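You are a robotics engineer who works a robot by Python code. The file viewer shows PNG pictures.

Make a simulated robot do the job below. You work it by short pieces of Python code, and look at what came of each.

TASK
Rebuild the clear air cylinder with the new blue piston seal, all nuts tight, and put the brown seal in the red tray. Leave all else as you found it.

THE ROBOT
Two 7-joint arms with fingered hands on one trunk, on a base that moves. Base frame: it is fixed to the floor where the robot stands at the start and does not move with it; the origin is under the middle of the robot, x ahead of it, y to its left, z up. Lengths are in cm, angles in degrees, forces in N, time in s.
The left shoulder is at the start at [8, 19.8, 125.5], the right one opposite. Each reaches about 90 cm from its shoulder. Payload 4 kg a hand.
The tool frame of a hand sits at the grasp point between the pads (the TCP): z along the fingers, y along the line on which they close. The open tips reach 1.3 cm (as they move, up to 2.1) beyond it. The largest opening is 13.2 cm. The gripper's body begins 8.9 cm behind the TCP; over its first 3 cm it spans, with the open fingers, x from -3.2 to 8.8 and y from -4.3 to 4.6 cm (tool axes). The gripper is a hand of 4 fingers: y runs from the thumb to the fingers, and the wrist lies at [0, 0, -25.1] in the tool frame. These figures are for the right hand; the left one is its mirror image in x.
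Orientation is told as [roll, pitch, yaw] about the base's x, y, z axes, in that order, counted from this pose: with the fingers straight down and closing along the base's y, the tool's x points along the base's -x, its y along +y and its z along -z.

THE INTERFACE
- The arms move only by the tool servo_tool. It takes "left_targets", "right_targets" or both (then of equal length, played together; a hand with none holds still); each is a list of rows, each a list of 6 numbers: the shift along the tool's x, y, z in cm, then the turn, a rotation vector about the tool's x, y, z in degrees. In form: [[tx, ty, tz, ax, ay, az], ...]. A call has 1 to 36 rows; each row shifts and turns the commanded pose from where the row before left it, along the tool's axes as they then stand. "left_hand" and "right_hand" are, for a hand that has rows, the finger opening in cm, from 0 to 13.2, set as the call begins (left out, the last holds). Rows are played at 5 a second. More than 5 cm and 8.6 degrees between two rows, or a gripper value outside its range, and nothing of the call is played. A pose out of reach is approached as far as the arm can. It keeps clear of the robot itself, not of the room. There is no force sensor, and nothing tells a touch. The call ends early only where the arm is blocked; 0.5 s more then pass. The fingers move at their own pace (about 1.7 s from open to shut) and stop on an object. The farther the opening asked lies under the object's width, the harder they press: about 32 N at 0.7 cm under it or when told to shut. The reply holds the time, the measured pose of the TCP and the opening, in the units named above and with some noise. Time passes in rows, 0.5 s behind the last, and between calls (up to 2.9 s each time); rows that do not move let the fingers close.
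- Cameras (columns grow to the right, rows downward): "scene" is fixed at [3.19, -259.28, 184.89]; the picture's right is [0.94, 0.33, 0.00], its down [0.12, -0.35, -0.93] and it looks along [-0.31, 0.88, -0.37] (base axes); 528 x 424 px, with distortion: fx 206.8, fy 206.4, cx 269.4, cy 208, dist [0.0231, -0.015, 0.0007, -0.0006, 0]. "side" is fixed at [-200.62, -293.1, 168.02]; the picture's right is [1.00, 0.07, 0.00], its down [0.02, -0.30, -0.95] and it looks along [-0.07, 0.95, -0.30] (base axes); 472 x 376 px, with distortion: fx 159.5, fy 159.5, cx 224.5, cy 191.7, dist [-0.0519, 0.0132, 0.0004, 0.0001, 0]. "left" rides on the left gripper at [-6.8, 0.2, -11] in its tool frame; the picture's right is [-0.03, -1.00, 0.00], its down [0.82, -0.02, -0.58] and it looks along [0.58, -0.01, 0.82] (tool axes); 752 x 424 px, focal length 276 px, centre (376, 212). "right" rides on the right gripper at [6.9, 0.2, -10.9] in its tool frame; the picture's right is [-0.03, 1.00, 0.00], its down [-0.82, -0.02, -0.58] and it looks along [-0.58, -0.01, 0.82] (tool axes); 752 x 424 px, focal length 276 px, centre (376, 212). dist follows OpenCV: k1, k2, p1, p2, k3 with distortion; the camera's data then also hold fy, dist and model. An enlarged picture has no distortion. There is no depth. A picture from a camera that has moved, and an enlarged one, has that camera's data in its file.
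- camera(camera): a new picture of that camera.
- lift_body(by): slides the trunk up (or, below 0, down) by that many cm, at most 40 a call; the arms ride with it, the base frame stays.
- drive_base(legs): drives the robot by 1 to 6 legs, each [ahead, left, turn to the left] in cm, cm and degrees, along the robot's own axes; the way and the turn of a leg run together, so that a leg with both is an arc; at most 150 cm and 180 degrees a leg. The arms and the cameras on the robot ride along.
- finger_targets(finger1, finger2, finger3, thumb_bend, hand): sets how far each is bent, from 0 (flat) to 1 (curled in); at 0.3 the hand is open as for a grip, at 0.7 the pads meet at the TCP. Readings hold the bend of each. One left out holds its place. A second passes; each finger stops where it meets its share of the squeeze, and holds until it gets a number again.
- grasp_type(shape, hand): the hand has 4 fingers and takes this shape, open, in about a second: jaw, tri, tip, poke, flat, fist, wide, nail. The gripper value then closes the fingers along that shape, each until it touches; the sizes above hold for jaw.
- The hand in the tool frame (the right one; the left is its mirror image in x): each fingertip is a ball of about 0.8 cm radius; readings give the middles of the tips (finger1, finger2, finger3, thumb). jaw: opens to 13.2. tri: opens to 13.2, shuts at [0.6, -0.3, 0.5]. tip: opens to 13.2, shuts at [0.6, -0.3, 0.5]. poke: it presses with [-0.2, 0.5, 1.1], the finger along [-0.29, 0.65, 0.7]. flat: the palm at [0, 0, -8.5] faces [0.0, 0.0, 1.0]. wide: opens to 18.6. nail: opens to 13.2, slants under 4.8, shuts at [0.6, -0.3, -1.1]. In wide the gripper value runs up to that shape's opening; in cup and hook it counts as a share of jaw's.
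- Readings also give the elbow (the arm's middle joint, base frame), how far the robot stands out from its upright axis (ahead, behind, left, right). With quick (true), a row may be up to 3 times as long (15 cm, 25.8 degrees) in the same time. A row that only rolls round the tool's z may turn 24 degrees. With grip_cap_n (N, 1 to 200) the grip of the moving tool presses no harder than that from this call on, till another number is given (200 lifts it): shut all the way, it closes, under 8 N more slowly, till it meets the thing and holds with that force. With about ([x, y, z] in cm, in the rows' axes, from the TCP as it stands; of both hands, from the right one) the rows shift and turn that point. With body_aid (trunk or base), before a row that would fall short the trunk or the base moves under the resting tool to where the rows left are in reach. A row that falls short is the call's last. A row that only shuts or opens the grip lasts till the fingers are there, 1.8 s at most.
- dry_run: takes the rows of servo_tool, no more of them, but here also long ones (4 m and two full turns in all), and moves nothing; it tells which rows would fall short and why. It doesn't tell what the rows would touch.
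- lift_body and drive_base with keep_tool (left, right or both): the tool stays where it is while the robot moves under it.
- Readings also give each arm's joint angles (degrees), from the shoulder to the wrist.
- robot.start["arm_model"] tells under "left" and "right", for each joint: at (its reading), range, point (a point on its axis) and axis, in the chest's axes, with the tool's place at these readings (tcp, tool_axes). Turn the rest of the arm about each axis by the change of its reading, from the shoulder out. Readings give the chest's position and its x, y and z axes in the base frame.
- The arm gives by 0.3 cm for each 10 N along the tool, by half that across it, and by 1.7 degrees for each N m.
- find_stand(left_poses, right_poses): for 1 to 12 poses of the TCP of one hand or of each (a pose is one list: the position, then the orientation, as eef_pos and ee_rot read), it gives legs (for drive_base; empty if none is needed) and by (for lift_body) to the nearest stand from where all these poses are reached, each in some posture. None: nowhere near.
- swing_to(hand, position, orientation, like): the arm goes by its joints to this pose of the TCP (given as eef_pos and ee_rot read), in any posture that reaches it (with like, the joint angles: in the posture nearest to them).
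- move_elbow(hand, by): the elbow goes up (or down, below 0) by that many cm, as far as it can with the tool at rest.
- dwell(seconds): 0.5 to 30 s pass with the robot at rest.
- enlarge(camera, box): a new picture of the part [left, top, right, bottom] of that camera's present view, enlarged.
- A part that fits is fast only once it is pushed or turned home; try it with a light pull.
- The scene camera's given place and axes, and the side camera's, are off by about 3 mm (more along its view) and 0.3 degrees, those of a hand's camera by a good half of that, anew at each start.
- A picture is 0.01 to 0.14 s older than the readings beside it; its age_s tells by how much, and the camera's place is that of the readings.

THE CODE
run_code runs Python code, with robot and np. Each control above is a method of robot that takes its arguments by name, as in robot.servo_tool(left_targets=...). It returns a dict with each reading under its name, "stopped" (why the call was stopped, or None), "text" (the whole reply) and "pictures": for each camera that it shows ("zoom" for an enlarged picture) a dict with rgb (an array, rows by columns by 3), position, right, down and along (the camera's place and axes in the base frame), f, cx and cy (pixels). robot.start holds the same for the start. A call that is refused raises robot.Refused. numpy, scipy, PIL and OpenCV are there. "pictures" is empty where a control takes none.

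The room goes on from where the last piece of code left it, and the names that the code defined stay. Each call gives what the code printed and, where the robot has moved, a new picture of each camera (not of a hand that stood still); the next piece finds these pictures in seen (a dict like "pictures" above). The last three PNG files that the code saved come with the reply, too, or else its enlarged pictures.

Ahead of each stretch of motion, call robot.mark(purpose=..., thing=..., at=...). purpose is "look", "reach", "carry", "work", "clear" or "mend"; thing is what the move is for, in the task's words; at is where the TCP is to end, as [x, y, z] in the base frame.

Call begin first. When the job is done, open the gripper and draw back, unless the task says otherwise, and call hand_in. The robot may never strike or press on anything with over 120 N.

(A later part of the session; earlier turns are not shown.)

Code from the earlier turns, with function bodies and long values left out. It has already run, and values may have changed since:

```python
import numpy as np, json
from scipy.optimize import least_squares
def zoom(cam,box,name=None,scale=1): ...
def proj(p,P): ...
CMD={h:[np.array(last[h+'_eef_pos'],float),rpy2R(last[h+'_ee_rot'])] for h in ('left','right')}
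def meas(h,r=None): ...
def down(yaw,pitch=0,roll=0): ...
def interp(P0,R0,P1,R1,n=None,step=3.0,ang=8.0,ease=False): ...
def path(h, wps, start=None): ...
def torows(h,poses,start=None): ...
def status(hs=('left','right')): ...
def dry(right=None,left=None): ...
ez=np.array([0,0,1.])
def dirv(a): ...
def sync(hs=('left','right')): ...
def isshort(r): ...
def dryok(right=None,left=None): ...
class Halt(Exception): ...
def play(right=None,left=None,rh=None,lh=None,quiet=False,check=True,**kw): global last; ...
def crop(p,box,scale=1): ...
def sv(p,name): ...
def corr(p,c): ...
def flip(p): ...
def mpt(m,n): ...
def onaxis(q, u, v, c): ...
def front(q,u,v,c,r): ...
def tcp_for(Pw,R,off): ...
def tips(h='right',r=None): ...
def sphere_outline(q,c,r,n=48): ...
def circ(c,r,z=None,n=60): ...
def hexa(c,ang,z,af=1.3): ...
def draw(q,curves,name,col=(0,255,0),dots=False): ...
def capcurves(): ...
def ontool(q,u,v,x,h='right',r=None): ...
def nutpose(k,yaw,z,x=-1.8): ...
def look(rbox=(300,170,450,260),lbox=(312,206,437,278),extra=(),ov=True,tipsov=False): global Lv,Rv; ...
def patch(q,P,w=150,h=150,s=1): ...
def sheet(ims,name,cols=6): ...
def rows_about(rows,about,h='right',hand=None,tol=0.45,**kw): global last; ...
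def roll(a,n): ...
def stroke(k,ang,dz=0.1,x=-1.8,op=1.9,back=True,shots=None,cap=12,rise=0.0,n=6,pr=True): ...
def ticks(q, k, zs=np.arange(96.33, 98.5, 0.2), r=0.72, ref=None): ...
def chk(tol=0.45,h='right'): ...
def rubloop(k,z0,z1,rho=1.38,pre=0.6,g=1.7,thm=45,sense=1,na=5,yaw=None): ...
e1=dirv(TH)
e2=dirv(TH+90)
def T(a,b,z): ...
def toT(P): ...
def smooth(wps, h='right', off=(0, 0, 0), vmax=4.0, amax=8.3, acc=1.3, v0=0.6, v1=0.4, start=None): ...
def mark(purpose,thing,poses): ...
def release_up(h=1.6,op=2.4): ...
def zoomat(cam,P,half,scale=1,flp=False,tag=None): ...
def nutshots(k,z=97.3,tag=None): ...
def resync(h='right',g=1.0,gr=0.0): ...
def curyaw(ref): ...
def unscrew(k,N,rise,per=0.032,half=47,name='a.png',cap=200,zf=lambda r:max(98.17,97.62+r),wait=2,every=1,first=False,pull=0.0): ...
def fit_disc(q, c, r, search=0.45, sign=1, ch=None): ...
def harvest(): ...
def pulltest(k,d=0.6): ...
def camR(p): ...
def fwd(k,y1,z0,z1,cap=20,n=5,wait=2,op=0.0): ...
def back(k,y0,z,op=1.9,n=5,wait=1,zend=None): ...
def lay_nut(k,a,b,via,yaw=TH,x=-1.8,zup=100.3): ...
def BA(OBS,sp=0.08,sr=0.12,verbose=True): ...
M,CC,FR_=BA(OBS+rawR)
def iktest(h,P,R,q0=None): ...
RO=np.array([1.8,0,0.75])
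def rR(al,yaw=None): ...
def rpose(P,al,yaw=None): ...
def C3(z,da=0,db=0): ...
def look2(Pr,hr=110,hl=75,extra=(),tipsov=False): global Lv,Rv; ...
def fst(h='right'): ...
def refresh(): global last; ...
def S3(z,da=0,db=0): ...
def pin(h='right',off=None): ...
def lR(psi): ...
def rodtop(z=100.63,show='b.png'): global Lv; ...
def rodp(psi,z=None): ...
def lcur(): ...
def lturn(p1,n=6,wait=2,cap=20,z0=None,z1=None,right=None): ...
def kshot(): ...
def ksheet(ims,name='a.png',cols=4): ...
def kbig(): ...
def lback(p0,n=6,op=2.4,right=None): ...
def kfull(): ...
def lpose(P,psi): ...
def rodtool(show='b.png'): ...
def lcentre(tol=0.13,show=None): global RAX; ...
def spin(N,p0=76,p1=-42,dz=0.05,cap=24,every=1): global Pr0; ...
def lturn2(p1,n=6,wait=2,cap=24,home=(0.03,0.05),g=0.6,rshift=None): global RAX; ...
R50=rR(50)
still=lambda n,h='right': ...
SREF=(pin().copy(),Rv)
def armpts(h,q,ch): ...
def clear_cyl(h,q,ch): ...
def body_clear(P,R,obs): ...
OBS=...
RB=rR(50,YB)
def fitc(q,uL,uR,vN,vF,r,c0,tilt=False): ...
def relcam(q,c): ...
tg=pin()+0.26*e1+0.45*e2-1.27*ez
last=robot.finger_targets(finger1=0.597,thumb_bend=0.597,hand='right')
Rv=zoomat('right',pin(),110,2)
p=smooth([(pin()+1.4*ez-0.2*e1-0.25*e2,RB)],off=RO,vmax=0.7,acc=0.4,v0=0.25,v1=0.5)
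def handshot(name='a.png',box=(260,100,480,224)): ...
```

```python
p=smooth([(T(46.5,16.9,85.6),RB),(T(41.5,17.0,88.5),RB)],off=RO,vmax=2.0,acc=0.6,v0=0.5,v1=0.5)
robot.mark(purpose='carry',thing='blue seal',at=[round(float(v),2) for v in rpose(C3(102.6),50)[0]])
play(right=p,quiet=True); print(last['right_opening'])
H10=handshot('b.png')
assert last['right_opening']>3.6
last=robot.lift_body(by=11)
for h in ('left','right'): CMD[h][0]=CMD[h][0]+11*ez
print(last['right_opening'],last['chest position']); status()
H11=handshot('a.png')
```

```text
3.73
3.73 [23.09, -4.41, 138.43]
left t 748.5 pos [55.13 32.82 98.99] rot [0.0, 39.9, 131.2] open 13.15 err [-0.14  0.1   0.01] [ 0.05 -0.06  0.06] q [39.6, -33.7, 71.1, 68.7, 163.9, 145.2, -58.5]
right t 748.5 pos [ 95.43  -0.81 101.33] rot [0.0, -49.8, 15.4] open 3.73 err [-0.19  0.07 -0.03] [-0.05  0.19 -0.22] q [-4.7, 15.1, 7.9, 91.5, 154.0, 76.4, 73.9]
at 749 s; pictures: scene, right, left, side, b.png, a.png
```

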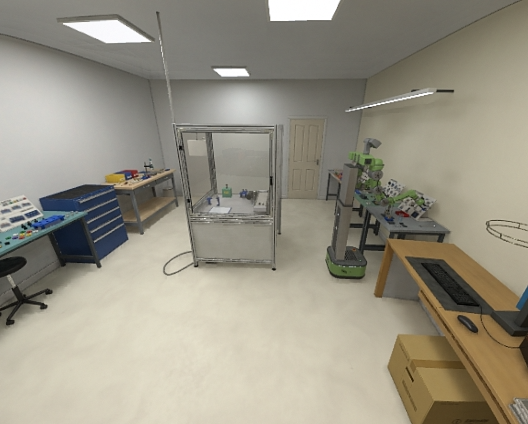

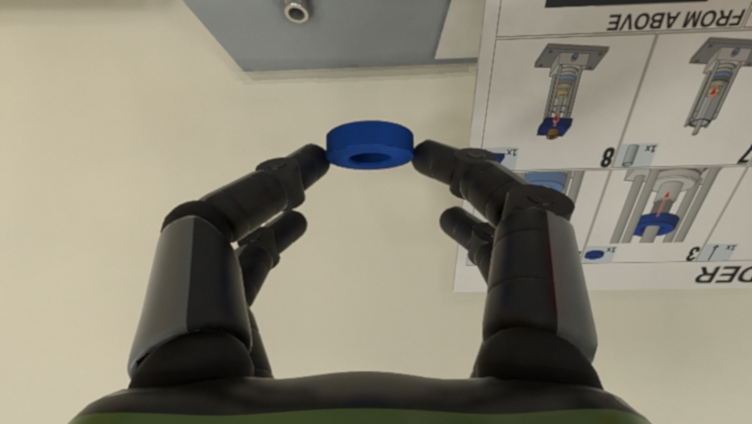

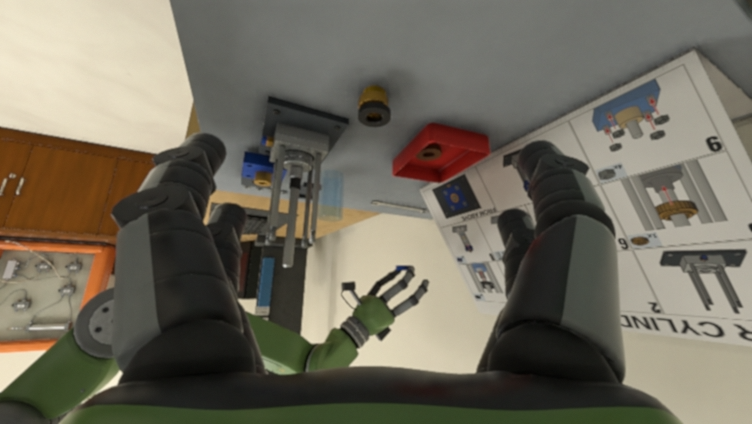

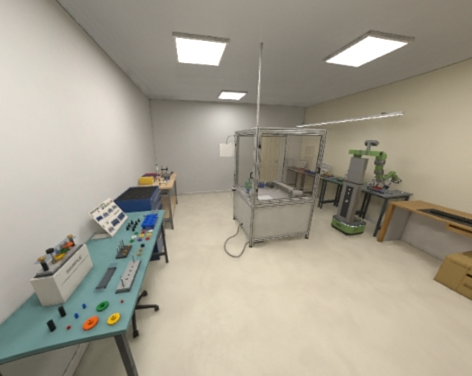

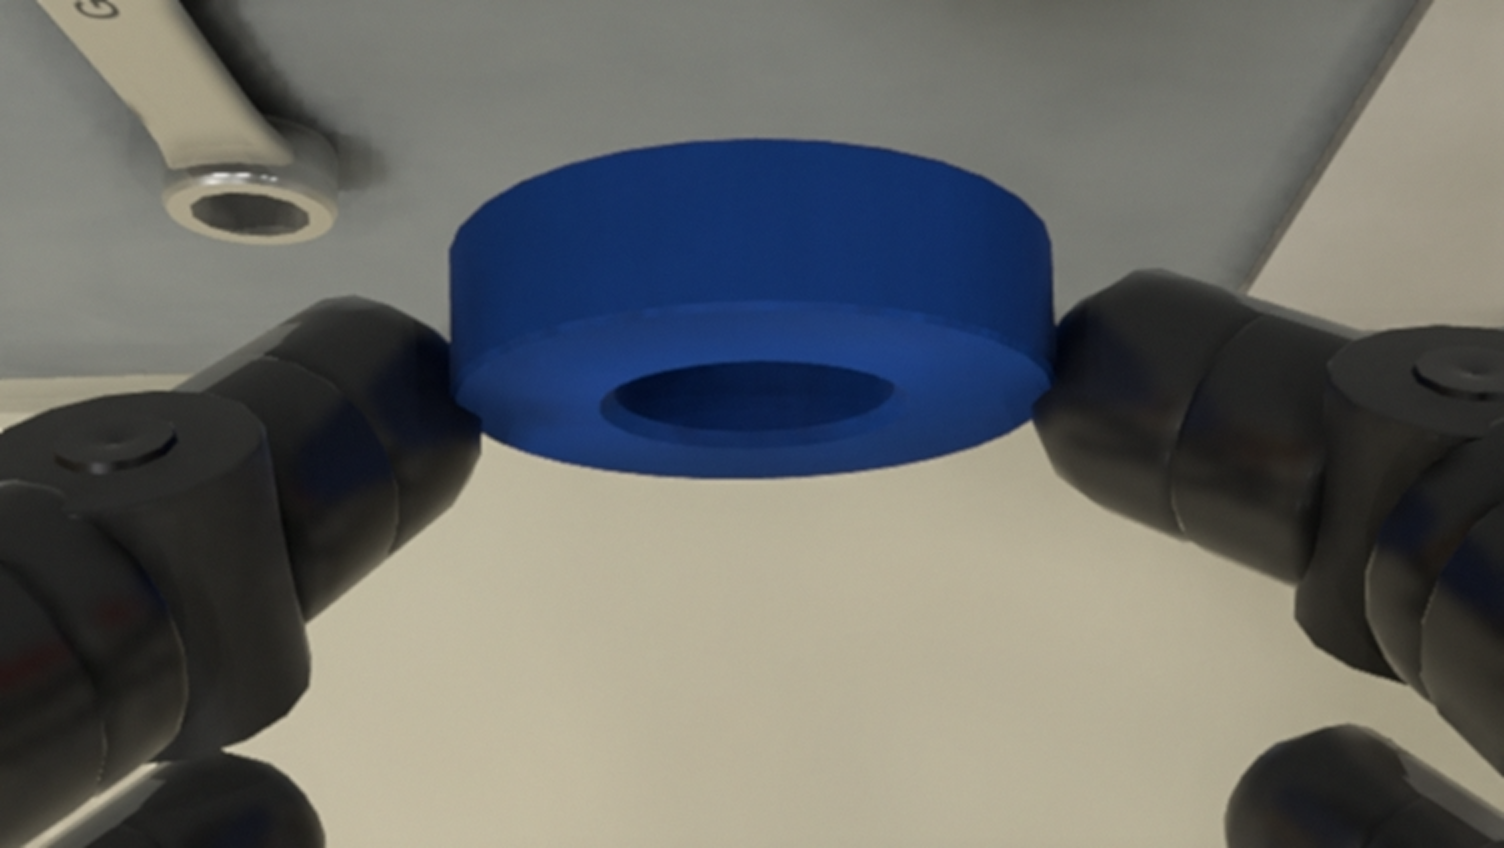

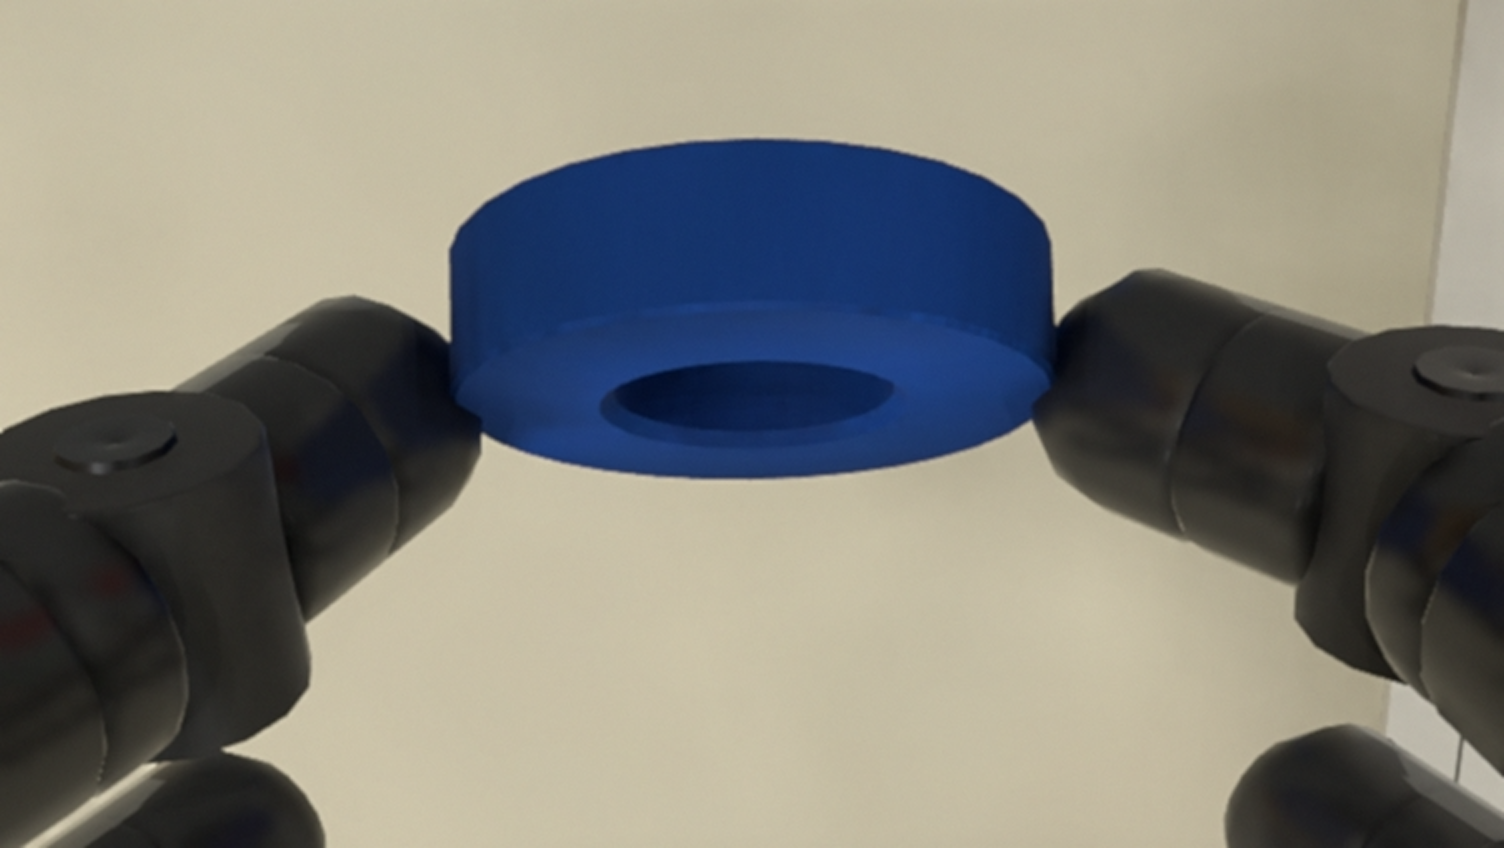

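```python
pre={h:(meas(h),[x.copy() for x in CMD[h]]) for h in ('left','right')}
last=robot.drive_base(legs=[[-12.1,0,0]])
print(last['stopped'],last['robot x, y, heading'],toT(np.array(last['chest position'])).round(1),last['chest axes'],last['right_opening'])
sync(); status()
assert last['right_opening']>3.6
p=smooth([(T(22,23,103.5),R50),(T(14.3,32.3,104.4),R50),(C3(102.5,0.15,0.0),R50)],off=RO,vmax=2.8,acc=0.8,v0=0.6,v1=0.3)
print([tuple(map(float,body_clear(P,R,OBS))) for P,R in p])
mark('carry','blue seal',p); play(right=p)
H12=handshot('a.png',(260,85,480,209))
Lv=zoomat('left',C3(100),75,2,True); draw(Lv,[circ(C3(100.55),0.6)],'b.png')
```

```text
None [11.13, -7.95, 15.9] [-41.1  33.9 138.6] [[0.9611, 0.2761, 0.0005], [-0.2761, 0.9611, -0.0004], [-0.0006, 0.0002, 1.0]] 3.73
left t 750.4 pos [43.28 29.22 99.14] rot [-0.2, 39.9, 131.0] open 13.15 err [0. 0. 0.] [0. 0. 0.] q [39.6, -33.6, 71.1, 68.6, 163.9, 145.2, -58.4]
right t 750.4 pos [ 83.51  -4.22 101.48] rot [-0.1, -49.9, 15.5] open 3.73 err [0. 0. 0.] [0. 0. 0.] q [-4.6, 15.2, 7.9, 91.4, 154.0, 76.4, 73.8]
[(10.1, 9.0), (9.5, 9.3), (9.0, 10.0), (8.5, 9.6), (7.7, 8.1), (7.6, 6.6), (8.1, 5.2), (9.2, 4.0), (10.3, 3.2), (11.0, 2.5), (11.0, 1.6), (10.8, 0.9), (10.7, 0.5)]
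right t 753.4 pos [ 63.53   8.08 104.27] rot [-0.2, -49.8, 15.9] open 3.71 err [ 0.36  0.02 -0.09] [-0.18  0.16 -0.37] q [-37.3, -1.7, 15.5, 110.6, 121.7, 98.5, 90.4]
at 753 s; pictures: scene, right, left, side, a.png, b.png
```

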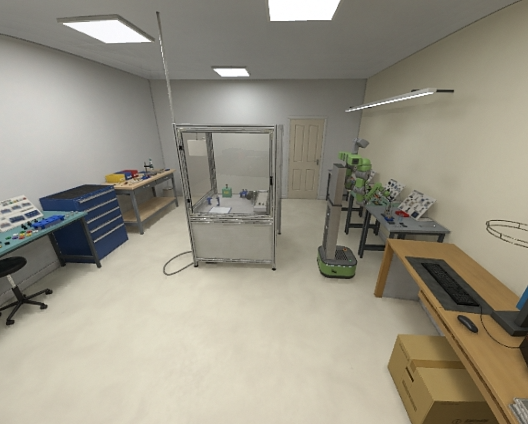

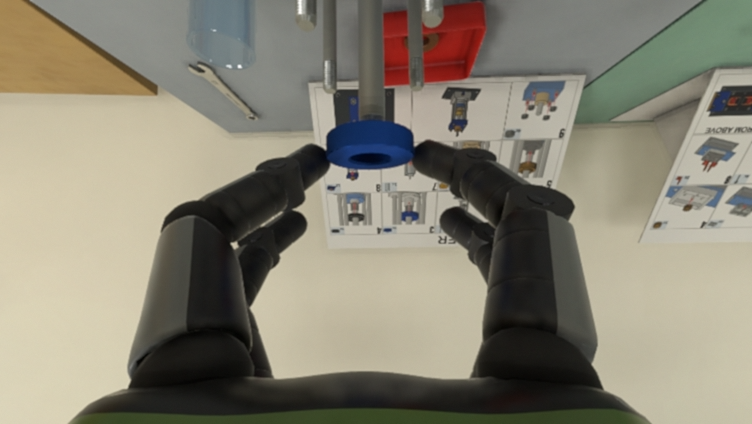

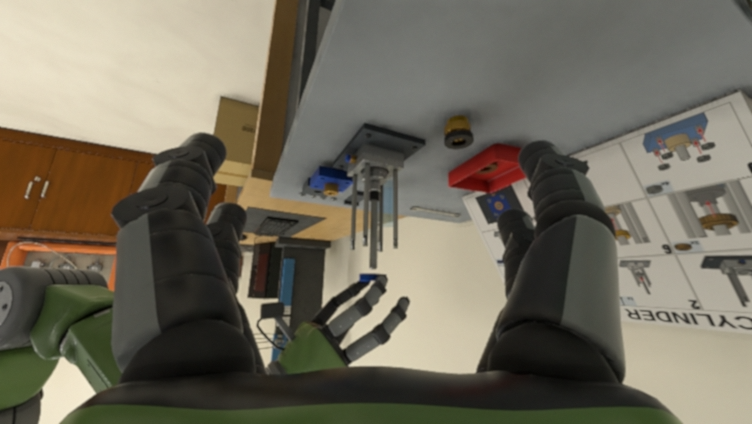

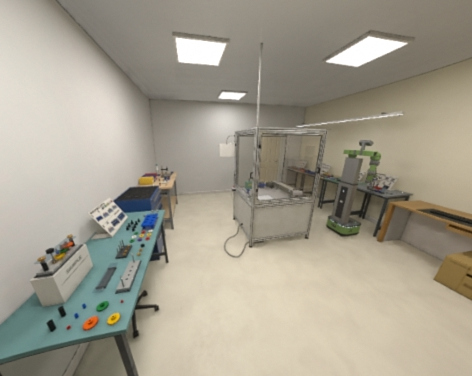

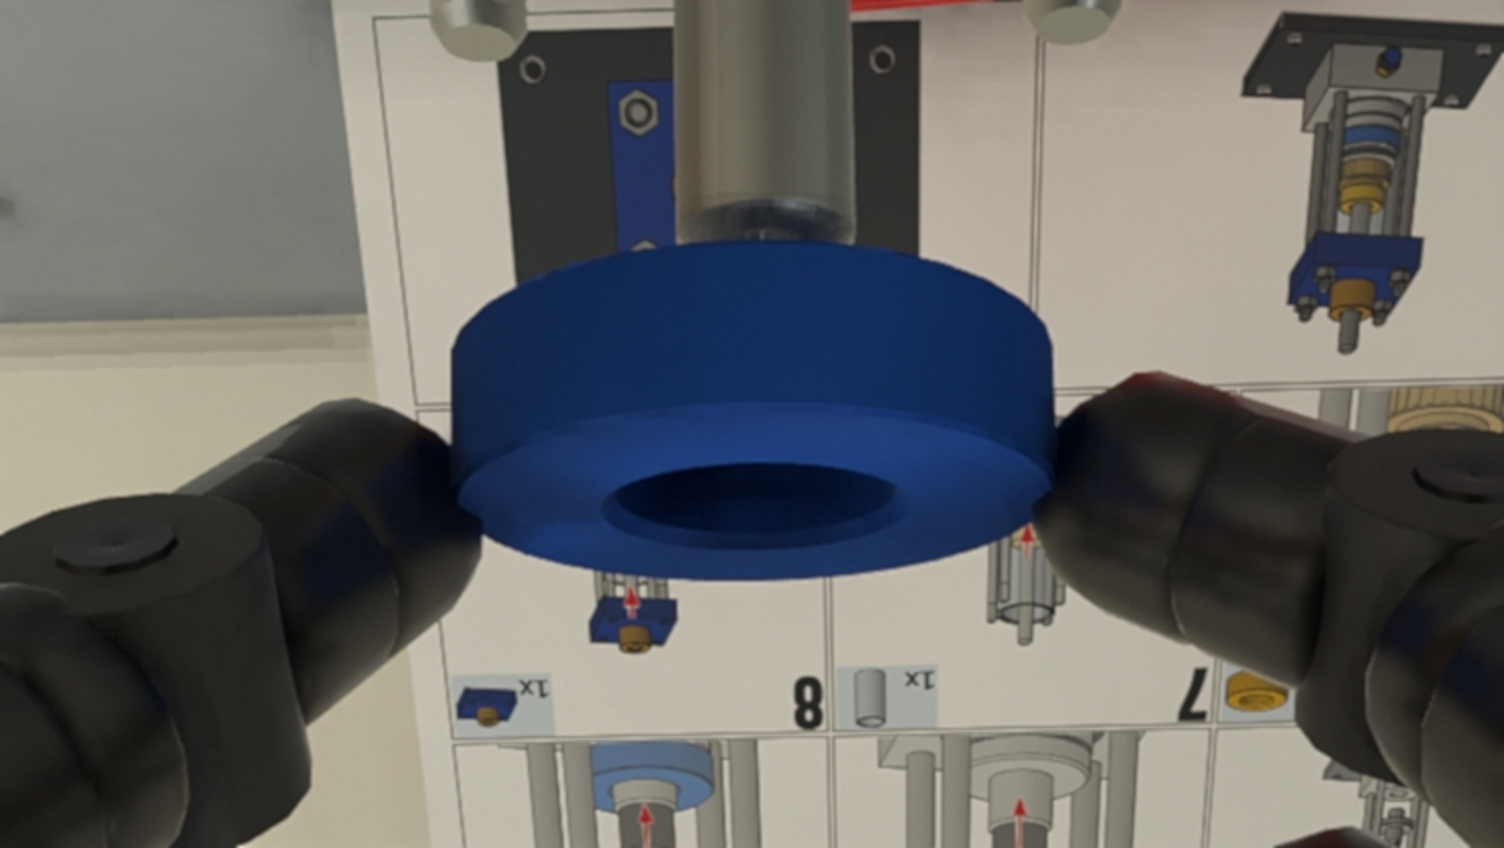

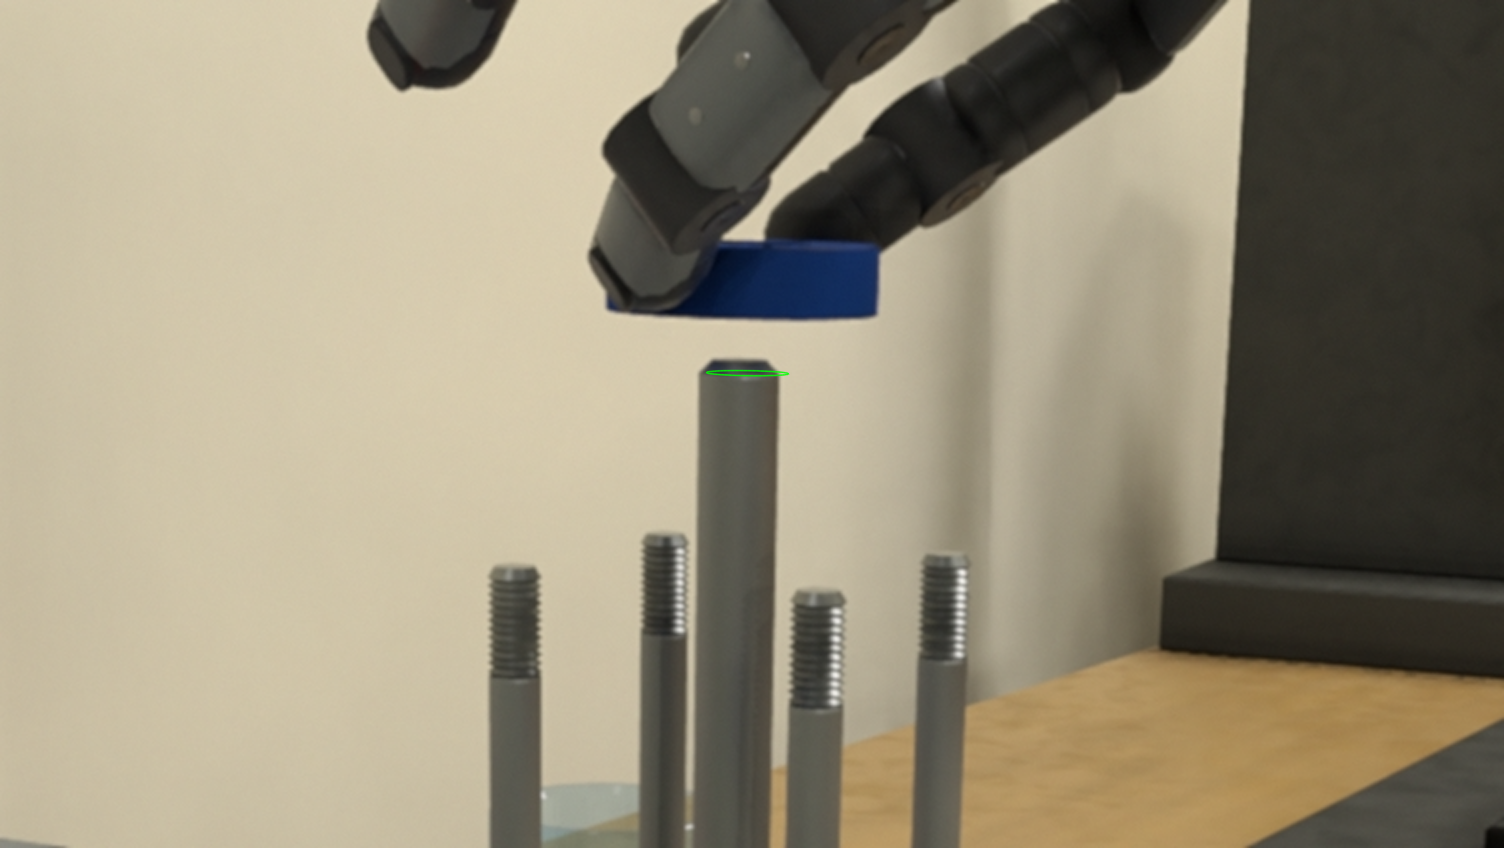

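```python
p=smooth([(C3(101.6,0.15,0.09),R50),(C3(92,0.15,0.09),R50),(C3(90.4,0.15,0.09),R50)],off=RO,vmax=1.3,acc=0.35,v0=0.3,v1=0.25)
mark('carry','blue seal',p); play(right=p)
H13=handshot('a.png',(260,70,480,194))
Lv=zoomat('left',C3(88.8),75,2,True); draw(Lv,[],'b.png')
```

```text
right t 756.4 pos [63.38  8.26 92.18] rot [-0.2, -49.8, 15.9] open 3.71 err [ 0.24  0.11 -0.08] [-0.18  0.16 -0.37] q [-37.4, -2.1, 4.9, 100.0, 127.6, 74.6, 110.9]
at 756 s; pictures: scene, right, side, a.png, b.png
```

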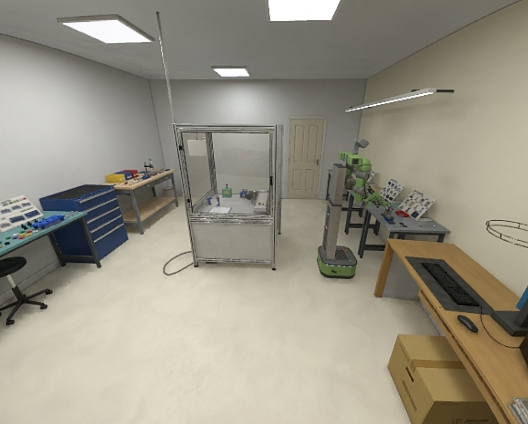

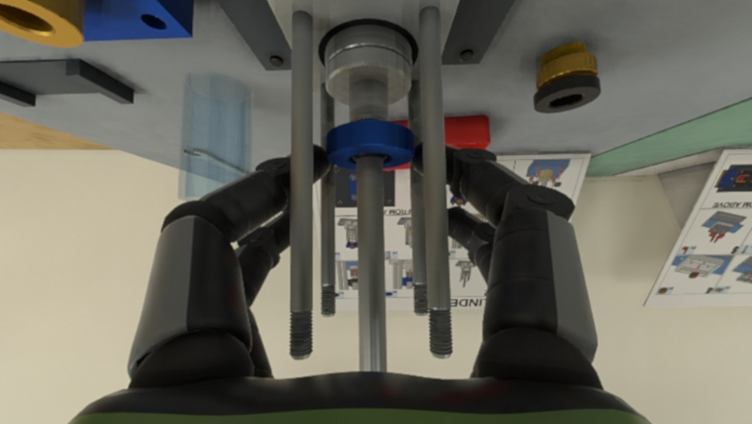

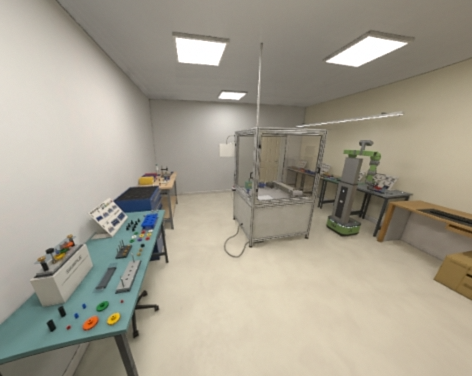

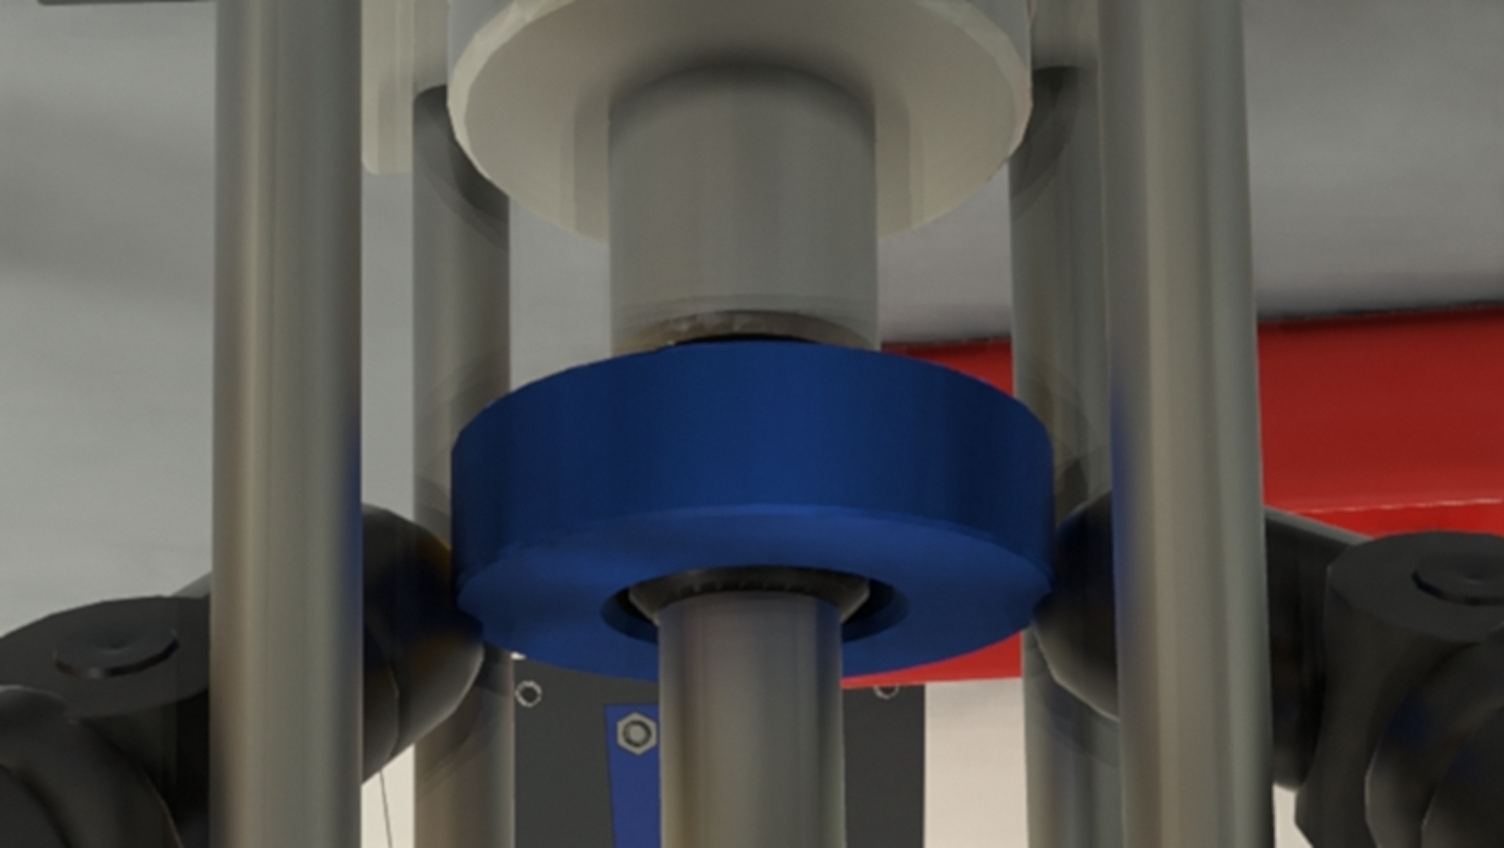

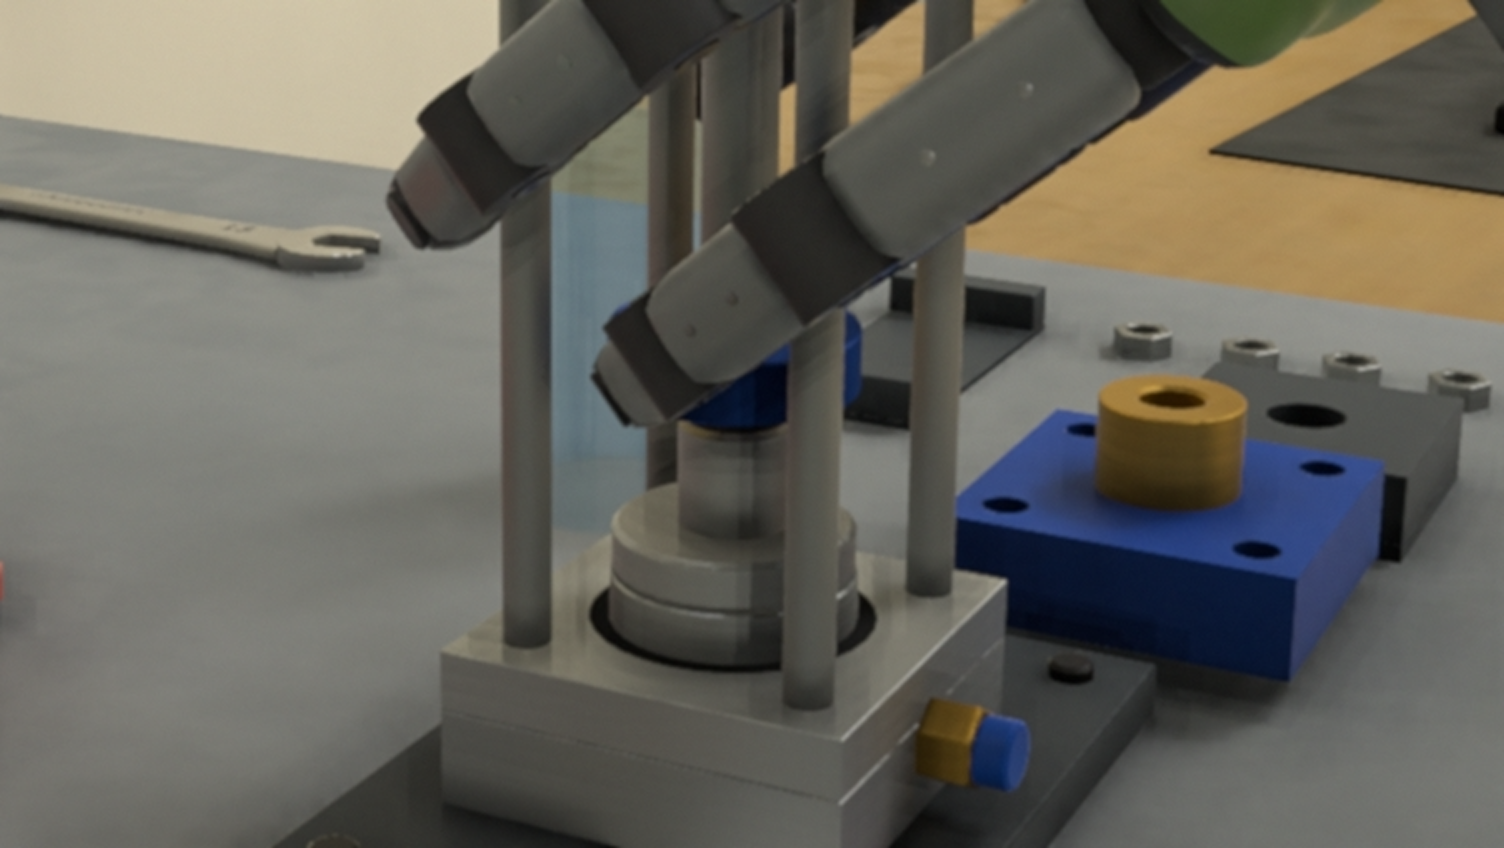

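```python
cS,r_=fitc(H13,452,1055,505,684,1.985,C3(90.2)); print('seal',toT(cS).round(2),relcam(H13,cS).round(2),r_.round(1))
# tie rods in this picture
def rodsfit(q,obs,c0):
    def f(x):
        r=[]
        for (da,db),v,u in obs:
            L=np.array([C3(z,da+x[0],db+x[1]) for z in np.linspace(84,98,57)]); uv=proj(q,L); o=np.argsort(uv[:,1])
            r.append(np.interp(v,uv[o,1],uv[o,0])-u)
        return r
    s=least_squares(f,[0,0]); return s.x,s.fun
print('tie rods now',rodsfit(H13,[((-2.41,-2.41),470,287),((-2.41,2.41),470,1186),((2.41,-2.41),250,462),((-2.41,-2.41),800,285),((-2.41,2.41),800,1197)],None))
print('tie rods SREF',rodsfit(SREF[1],[((-2.41,-2.41),410,315),((-2.41,2.41),410,1192),((-2.41,-2.41),800,313),((-2.41,2.41),800,1205)],None))
for nm,c,r in (('flange',C3(86.75),1.93),('seal',C3(89.6),1.985)):
    uv=proj(Lv,circ(c,r,n=200)); print(nm,uv[:,0].min().round(1),uv[:,0].max().round(1))
print(proj(Lv,C3(89.6,0.1))-proj(Lv,C3(89.6)),proj(Lv,C3(89.6,0,0.1))-proj(Lv,C3(89.6)))
```

```text
seal [12.86 34.72 90.21] [12.27 -0.49 -3.47] [-1.3  1.3  3.9 -5.3]
tie rods now (array([0.13, 0.04]), array([-0.39, -0.65,  0.12,  0.32,  0.62]))
tie rods SREF (array([0.13, 0.05]), array([-0.6 , -0.71,  0.59,  0.7 ]))
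flange 620.6 863.8
seal 617.9 872.4
[[-5.78 -0.94]] [[-2.75  1.76]]
at 756 s; pictures: none, as the robot has not moved
```

```python
p=smooth([(C3(89.8,0.12,0.06),R50),(C3(88.1,0.12,0.06),R50)],off=RO,vmax=0.35,acc=0.2,v0=0.25,v1=0.15)
mark('work','blue seal',p); play(right=p); fst('right')
H14=handshot('a.png',(260,70,480,194))
Lv=zoomat('left',C3(87.8),75,2,True); draw(Lv,[],'b.png')
```

```text
right t 758.5 pos [63.25  8.06 89.93] rot [-0.2, -49.8, 15.9] open 3.71 err [ 0.13 -0.05 -0.03] [-0.18  0.16 -0.37] q [-37.4, -1.6, 3.1, 97.3, 127.8, 70.4, 114.7]
open 3.71 bend [0.59, 0.49, 0.49, 0.58] tips [[1.84, 2.62, 0.43], [-1.76, 4.32, 0.57], [-1.79, -4.28, 0.51], [1.82, -2.57, 0.49]]
right t 758.5 pos [63.25  8.06 89.93] rot [-0.2, -49.8, 15.9] open 3.71 err [ 0.13 -0.05 -0.03] [-0.18  0.16 -0.37] q [-37.4, -1.6, 3.1, 97.3, 127.8, 70.4, 114.7]
at 758 s; pictures: scene, right, side, a.png, b.png
```

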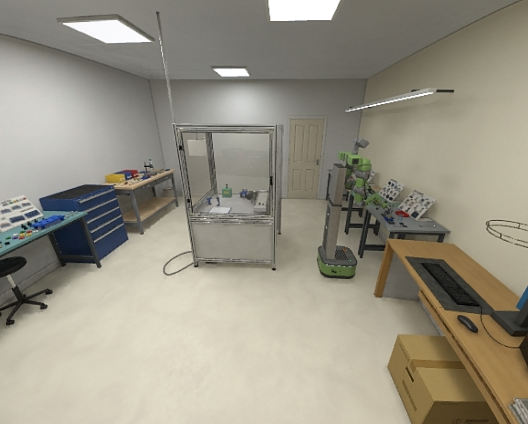

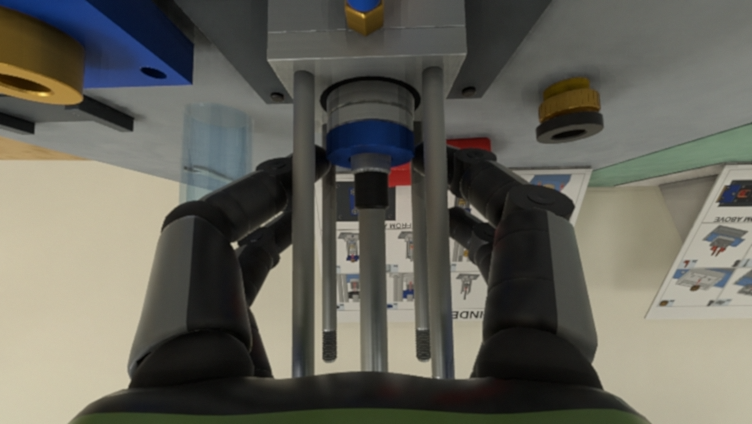

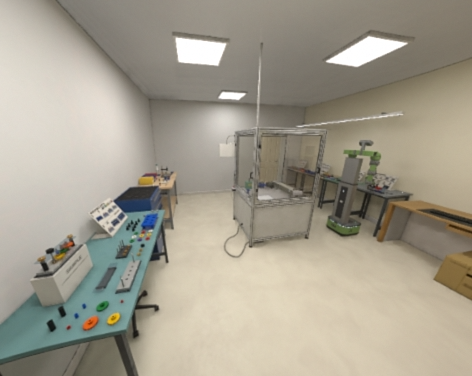

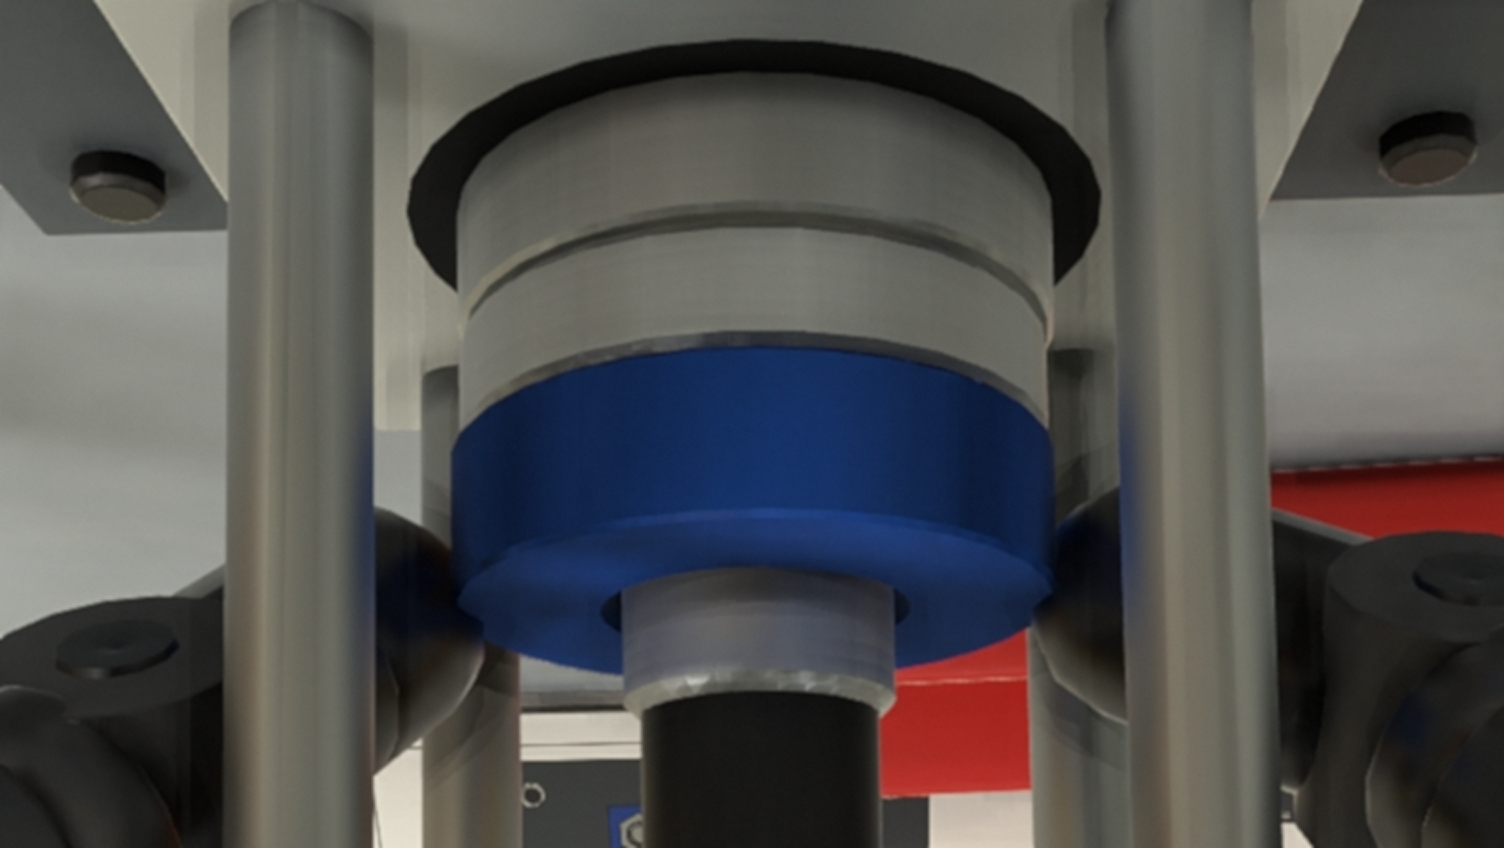

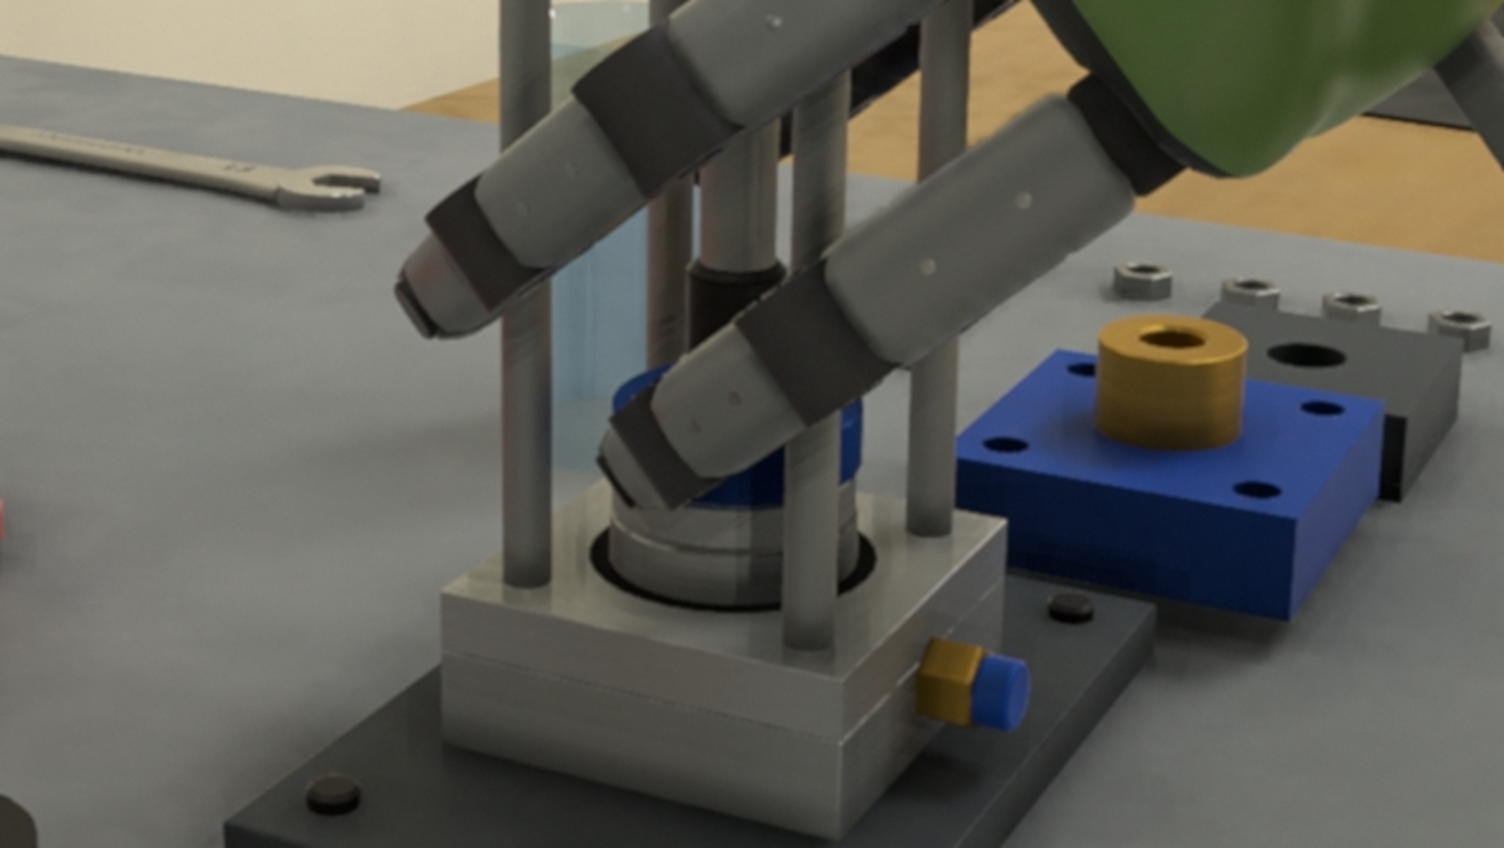

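```python
p=[rpose(C3(87.95,0.12,0.06),50)]*2
mark('work','blue seal',p); play(right=p)
robot.mark(purpose='clear',thing='blue seal',at=[round(float(v),2) for v in CMD['right'][0]])
last=robot.finger_targets(finger1=0.49,thumb_bend=0.49,hand='right'); fst('right')
H15=handshot('c.png',(260,70,480,194))
assert min(abs(last['right_fingertips'][0][1]),abs(last['right_fingertips'][3][1]))>3.85
CMD['right'][0]=CMD['right'][0]+np.array([0.22,0.03,-0.05])
p=smooth([(C3(89.3,-3.2),R50),(C3(90.4,-7.4,0.6),R50),(T(4.9,41,90.4),R50),(T(8,46.5,89.3),R50),(T(15.5,47.5,86.4),R50),(T(18.6,47.5,84.75),R50)],off=RO,vmax=2.6,acc=0.9,v0=0.6,v1=0.3)
mark('reach','black ring',p); play(right=p); fst('right')
H16=handshot('a.png',(260,85,480,209))
Lv=zoomat('left',C3(87.8),75,2,True); draw(Lv,[],'b.png')
```

```text
right t 758.9 pos [63.26  8.21 89.77] rot [-0.2, -50.1, 16.0] open 3.72 err [ 0.14  0.1  -0.04] [-0.1  -0.13 -0.27] q [-37.5, -1.5, 3.0, 97.1, 127.8, 70.2, 115.0]
open 6.78 bend [0.5, 0.49, 0.49, 0.49] tips [[1.81, 4.12, 0.48], [-1.76, 4.32, 0.57], [-1.79, -4.28, 0.51], [1.81, -4.16, 0.48]]
right t 760.2 pos [63.36  8.2  89.8 ] rot [-0.2, -50.0, 16.0] open 6.78 err [ 0.24  0.09 -0.01] [-0.12 -0.04 -0.27] q [-37.5, -1.5, 3.0, 97.0, 127.8, 70.1, 115.1]
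right t 764.2 pos [65.04 21.96 86.62] rot [0.1, -49.9, 16.1] open 7.01 err [-0.04 -0.01  0.01] [0.03 0.11 0.06] q [-45.7, 25.0, -3.1, 63.2, 120.3, 63.0, 134.8]
open 7.01 bend [0.49, 0.49, 0.49, 0.49] tips [[1.9, 4.32, 0.46], [-1.76, 4.32, 0.57], [-1.79, -4.28, 0.51], [1.81, -4.16, 0.48]]
right t 764.2 pos [65.04 21.96 86.62] rot [0.1, -49.9, 16.1] open 7.01 err [-0.04 -0.01  0.01] [0.03 0.11 0.06] q [-45.7, 25.0, -3.1, 63.2, 120.3, 63.0, 134.8]
at 764 s; pictures: scene, right, side, c.png, a.png, b.png
```

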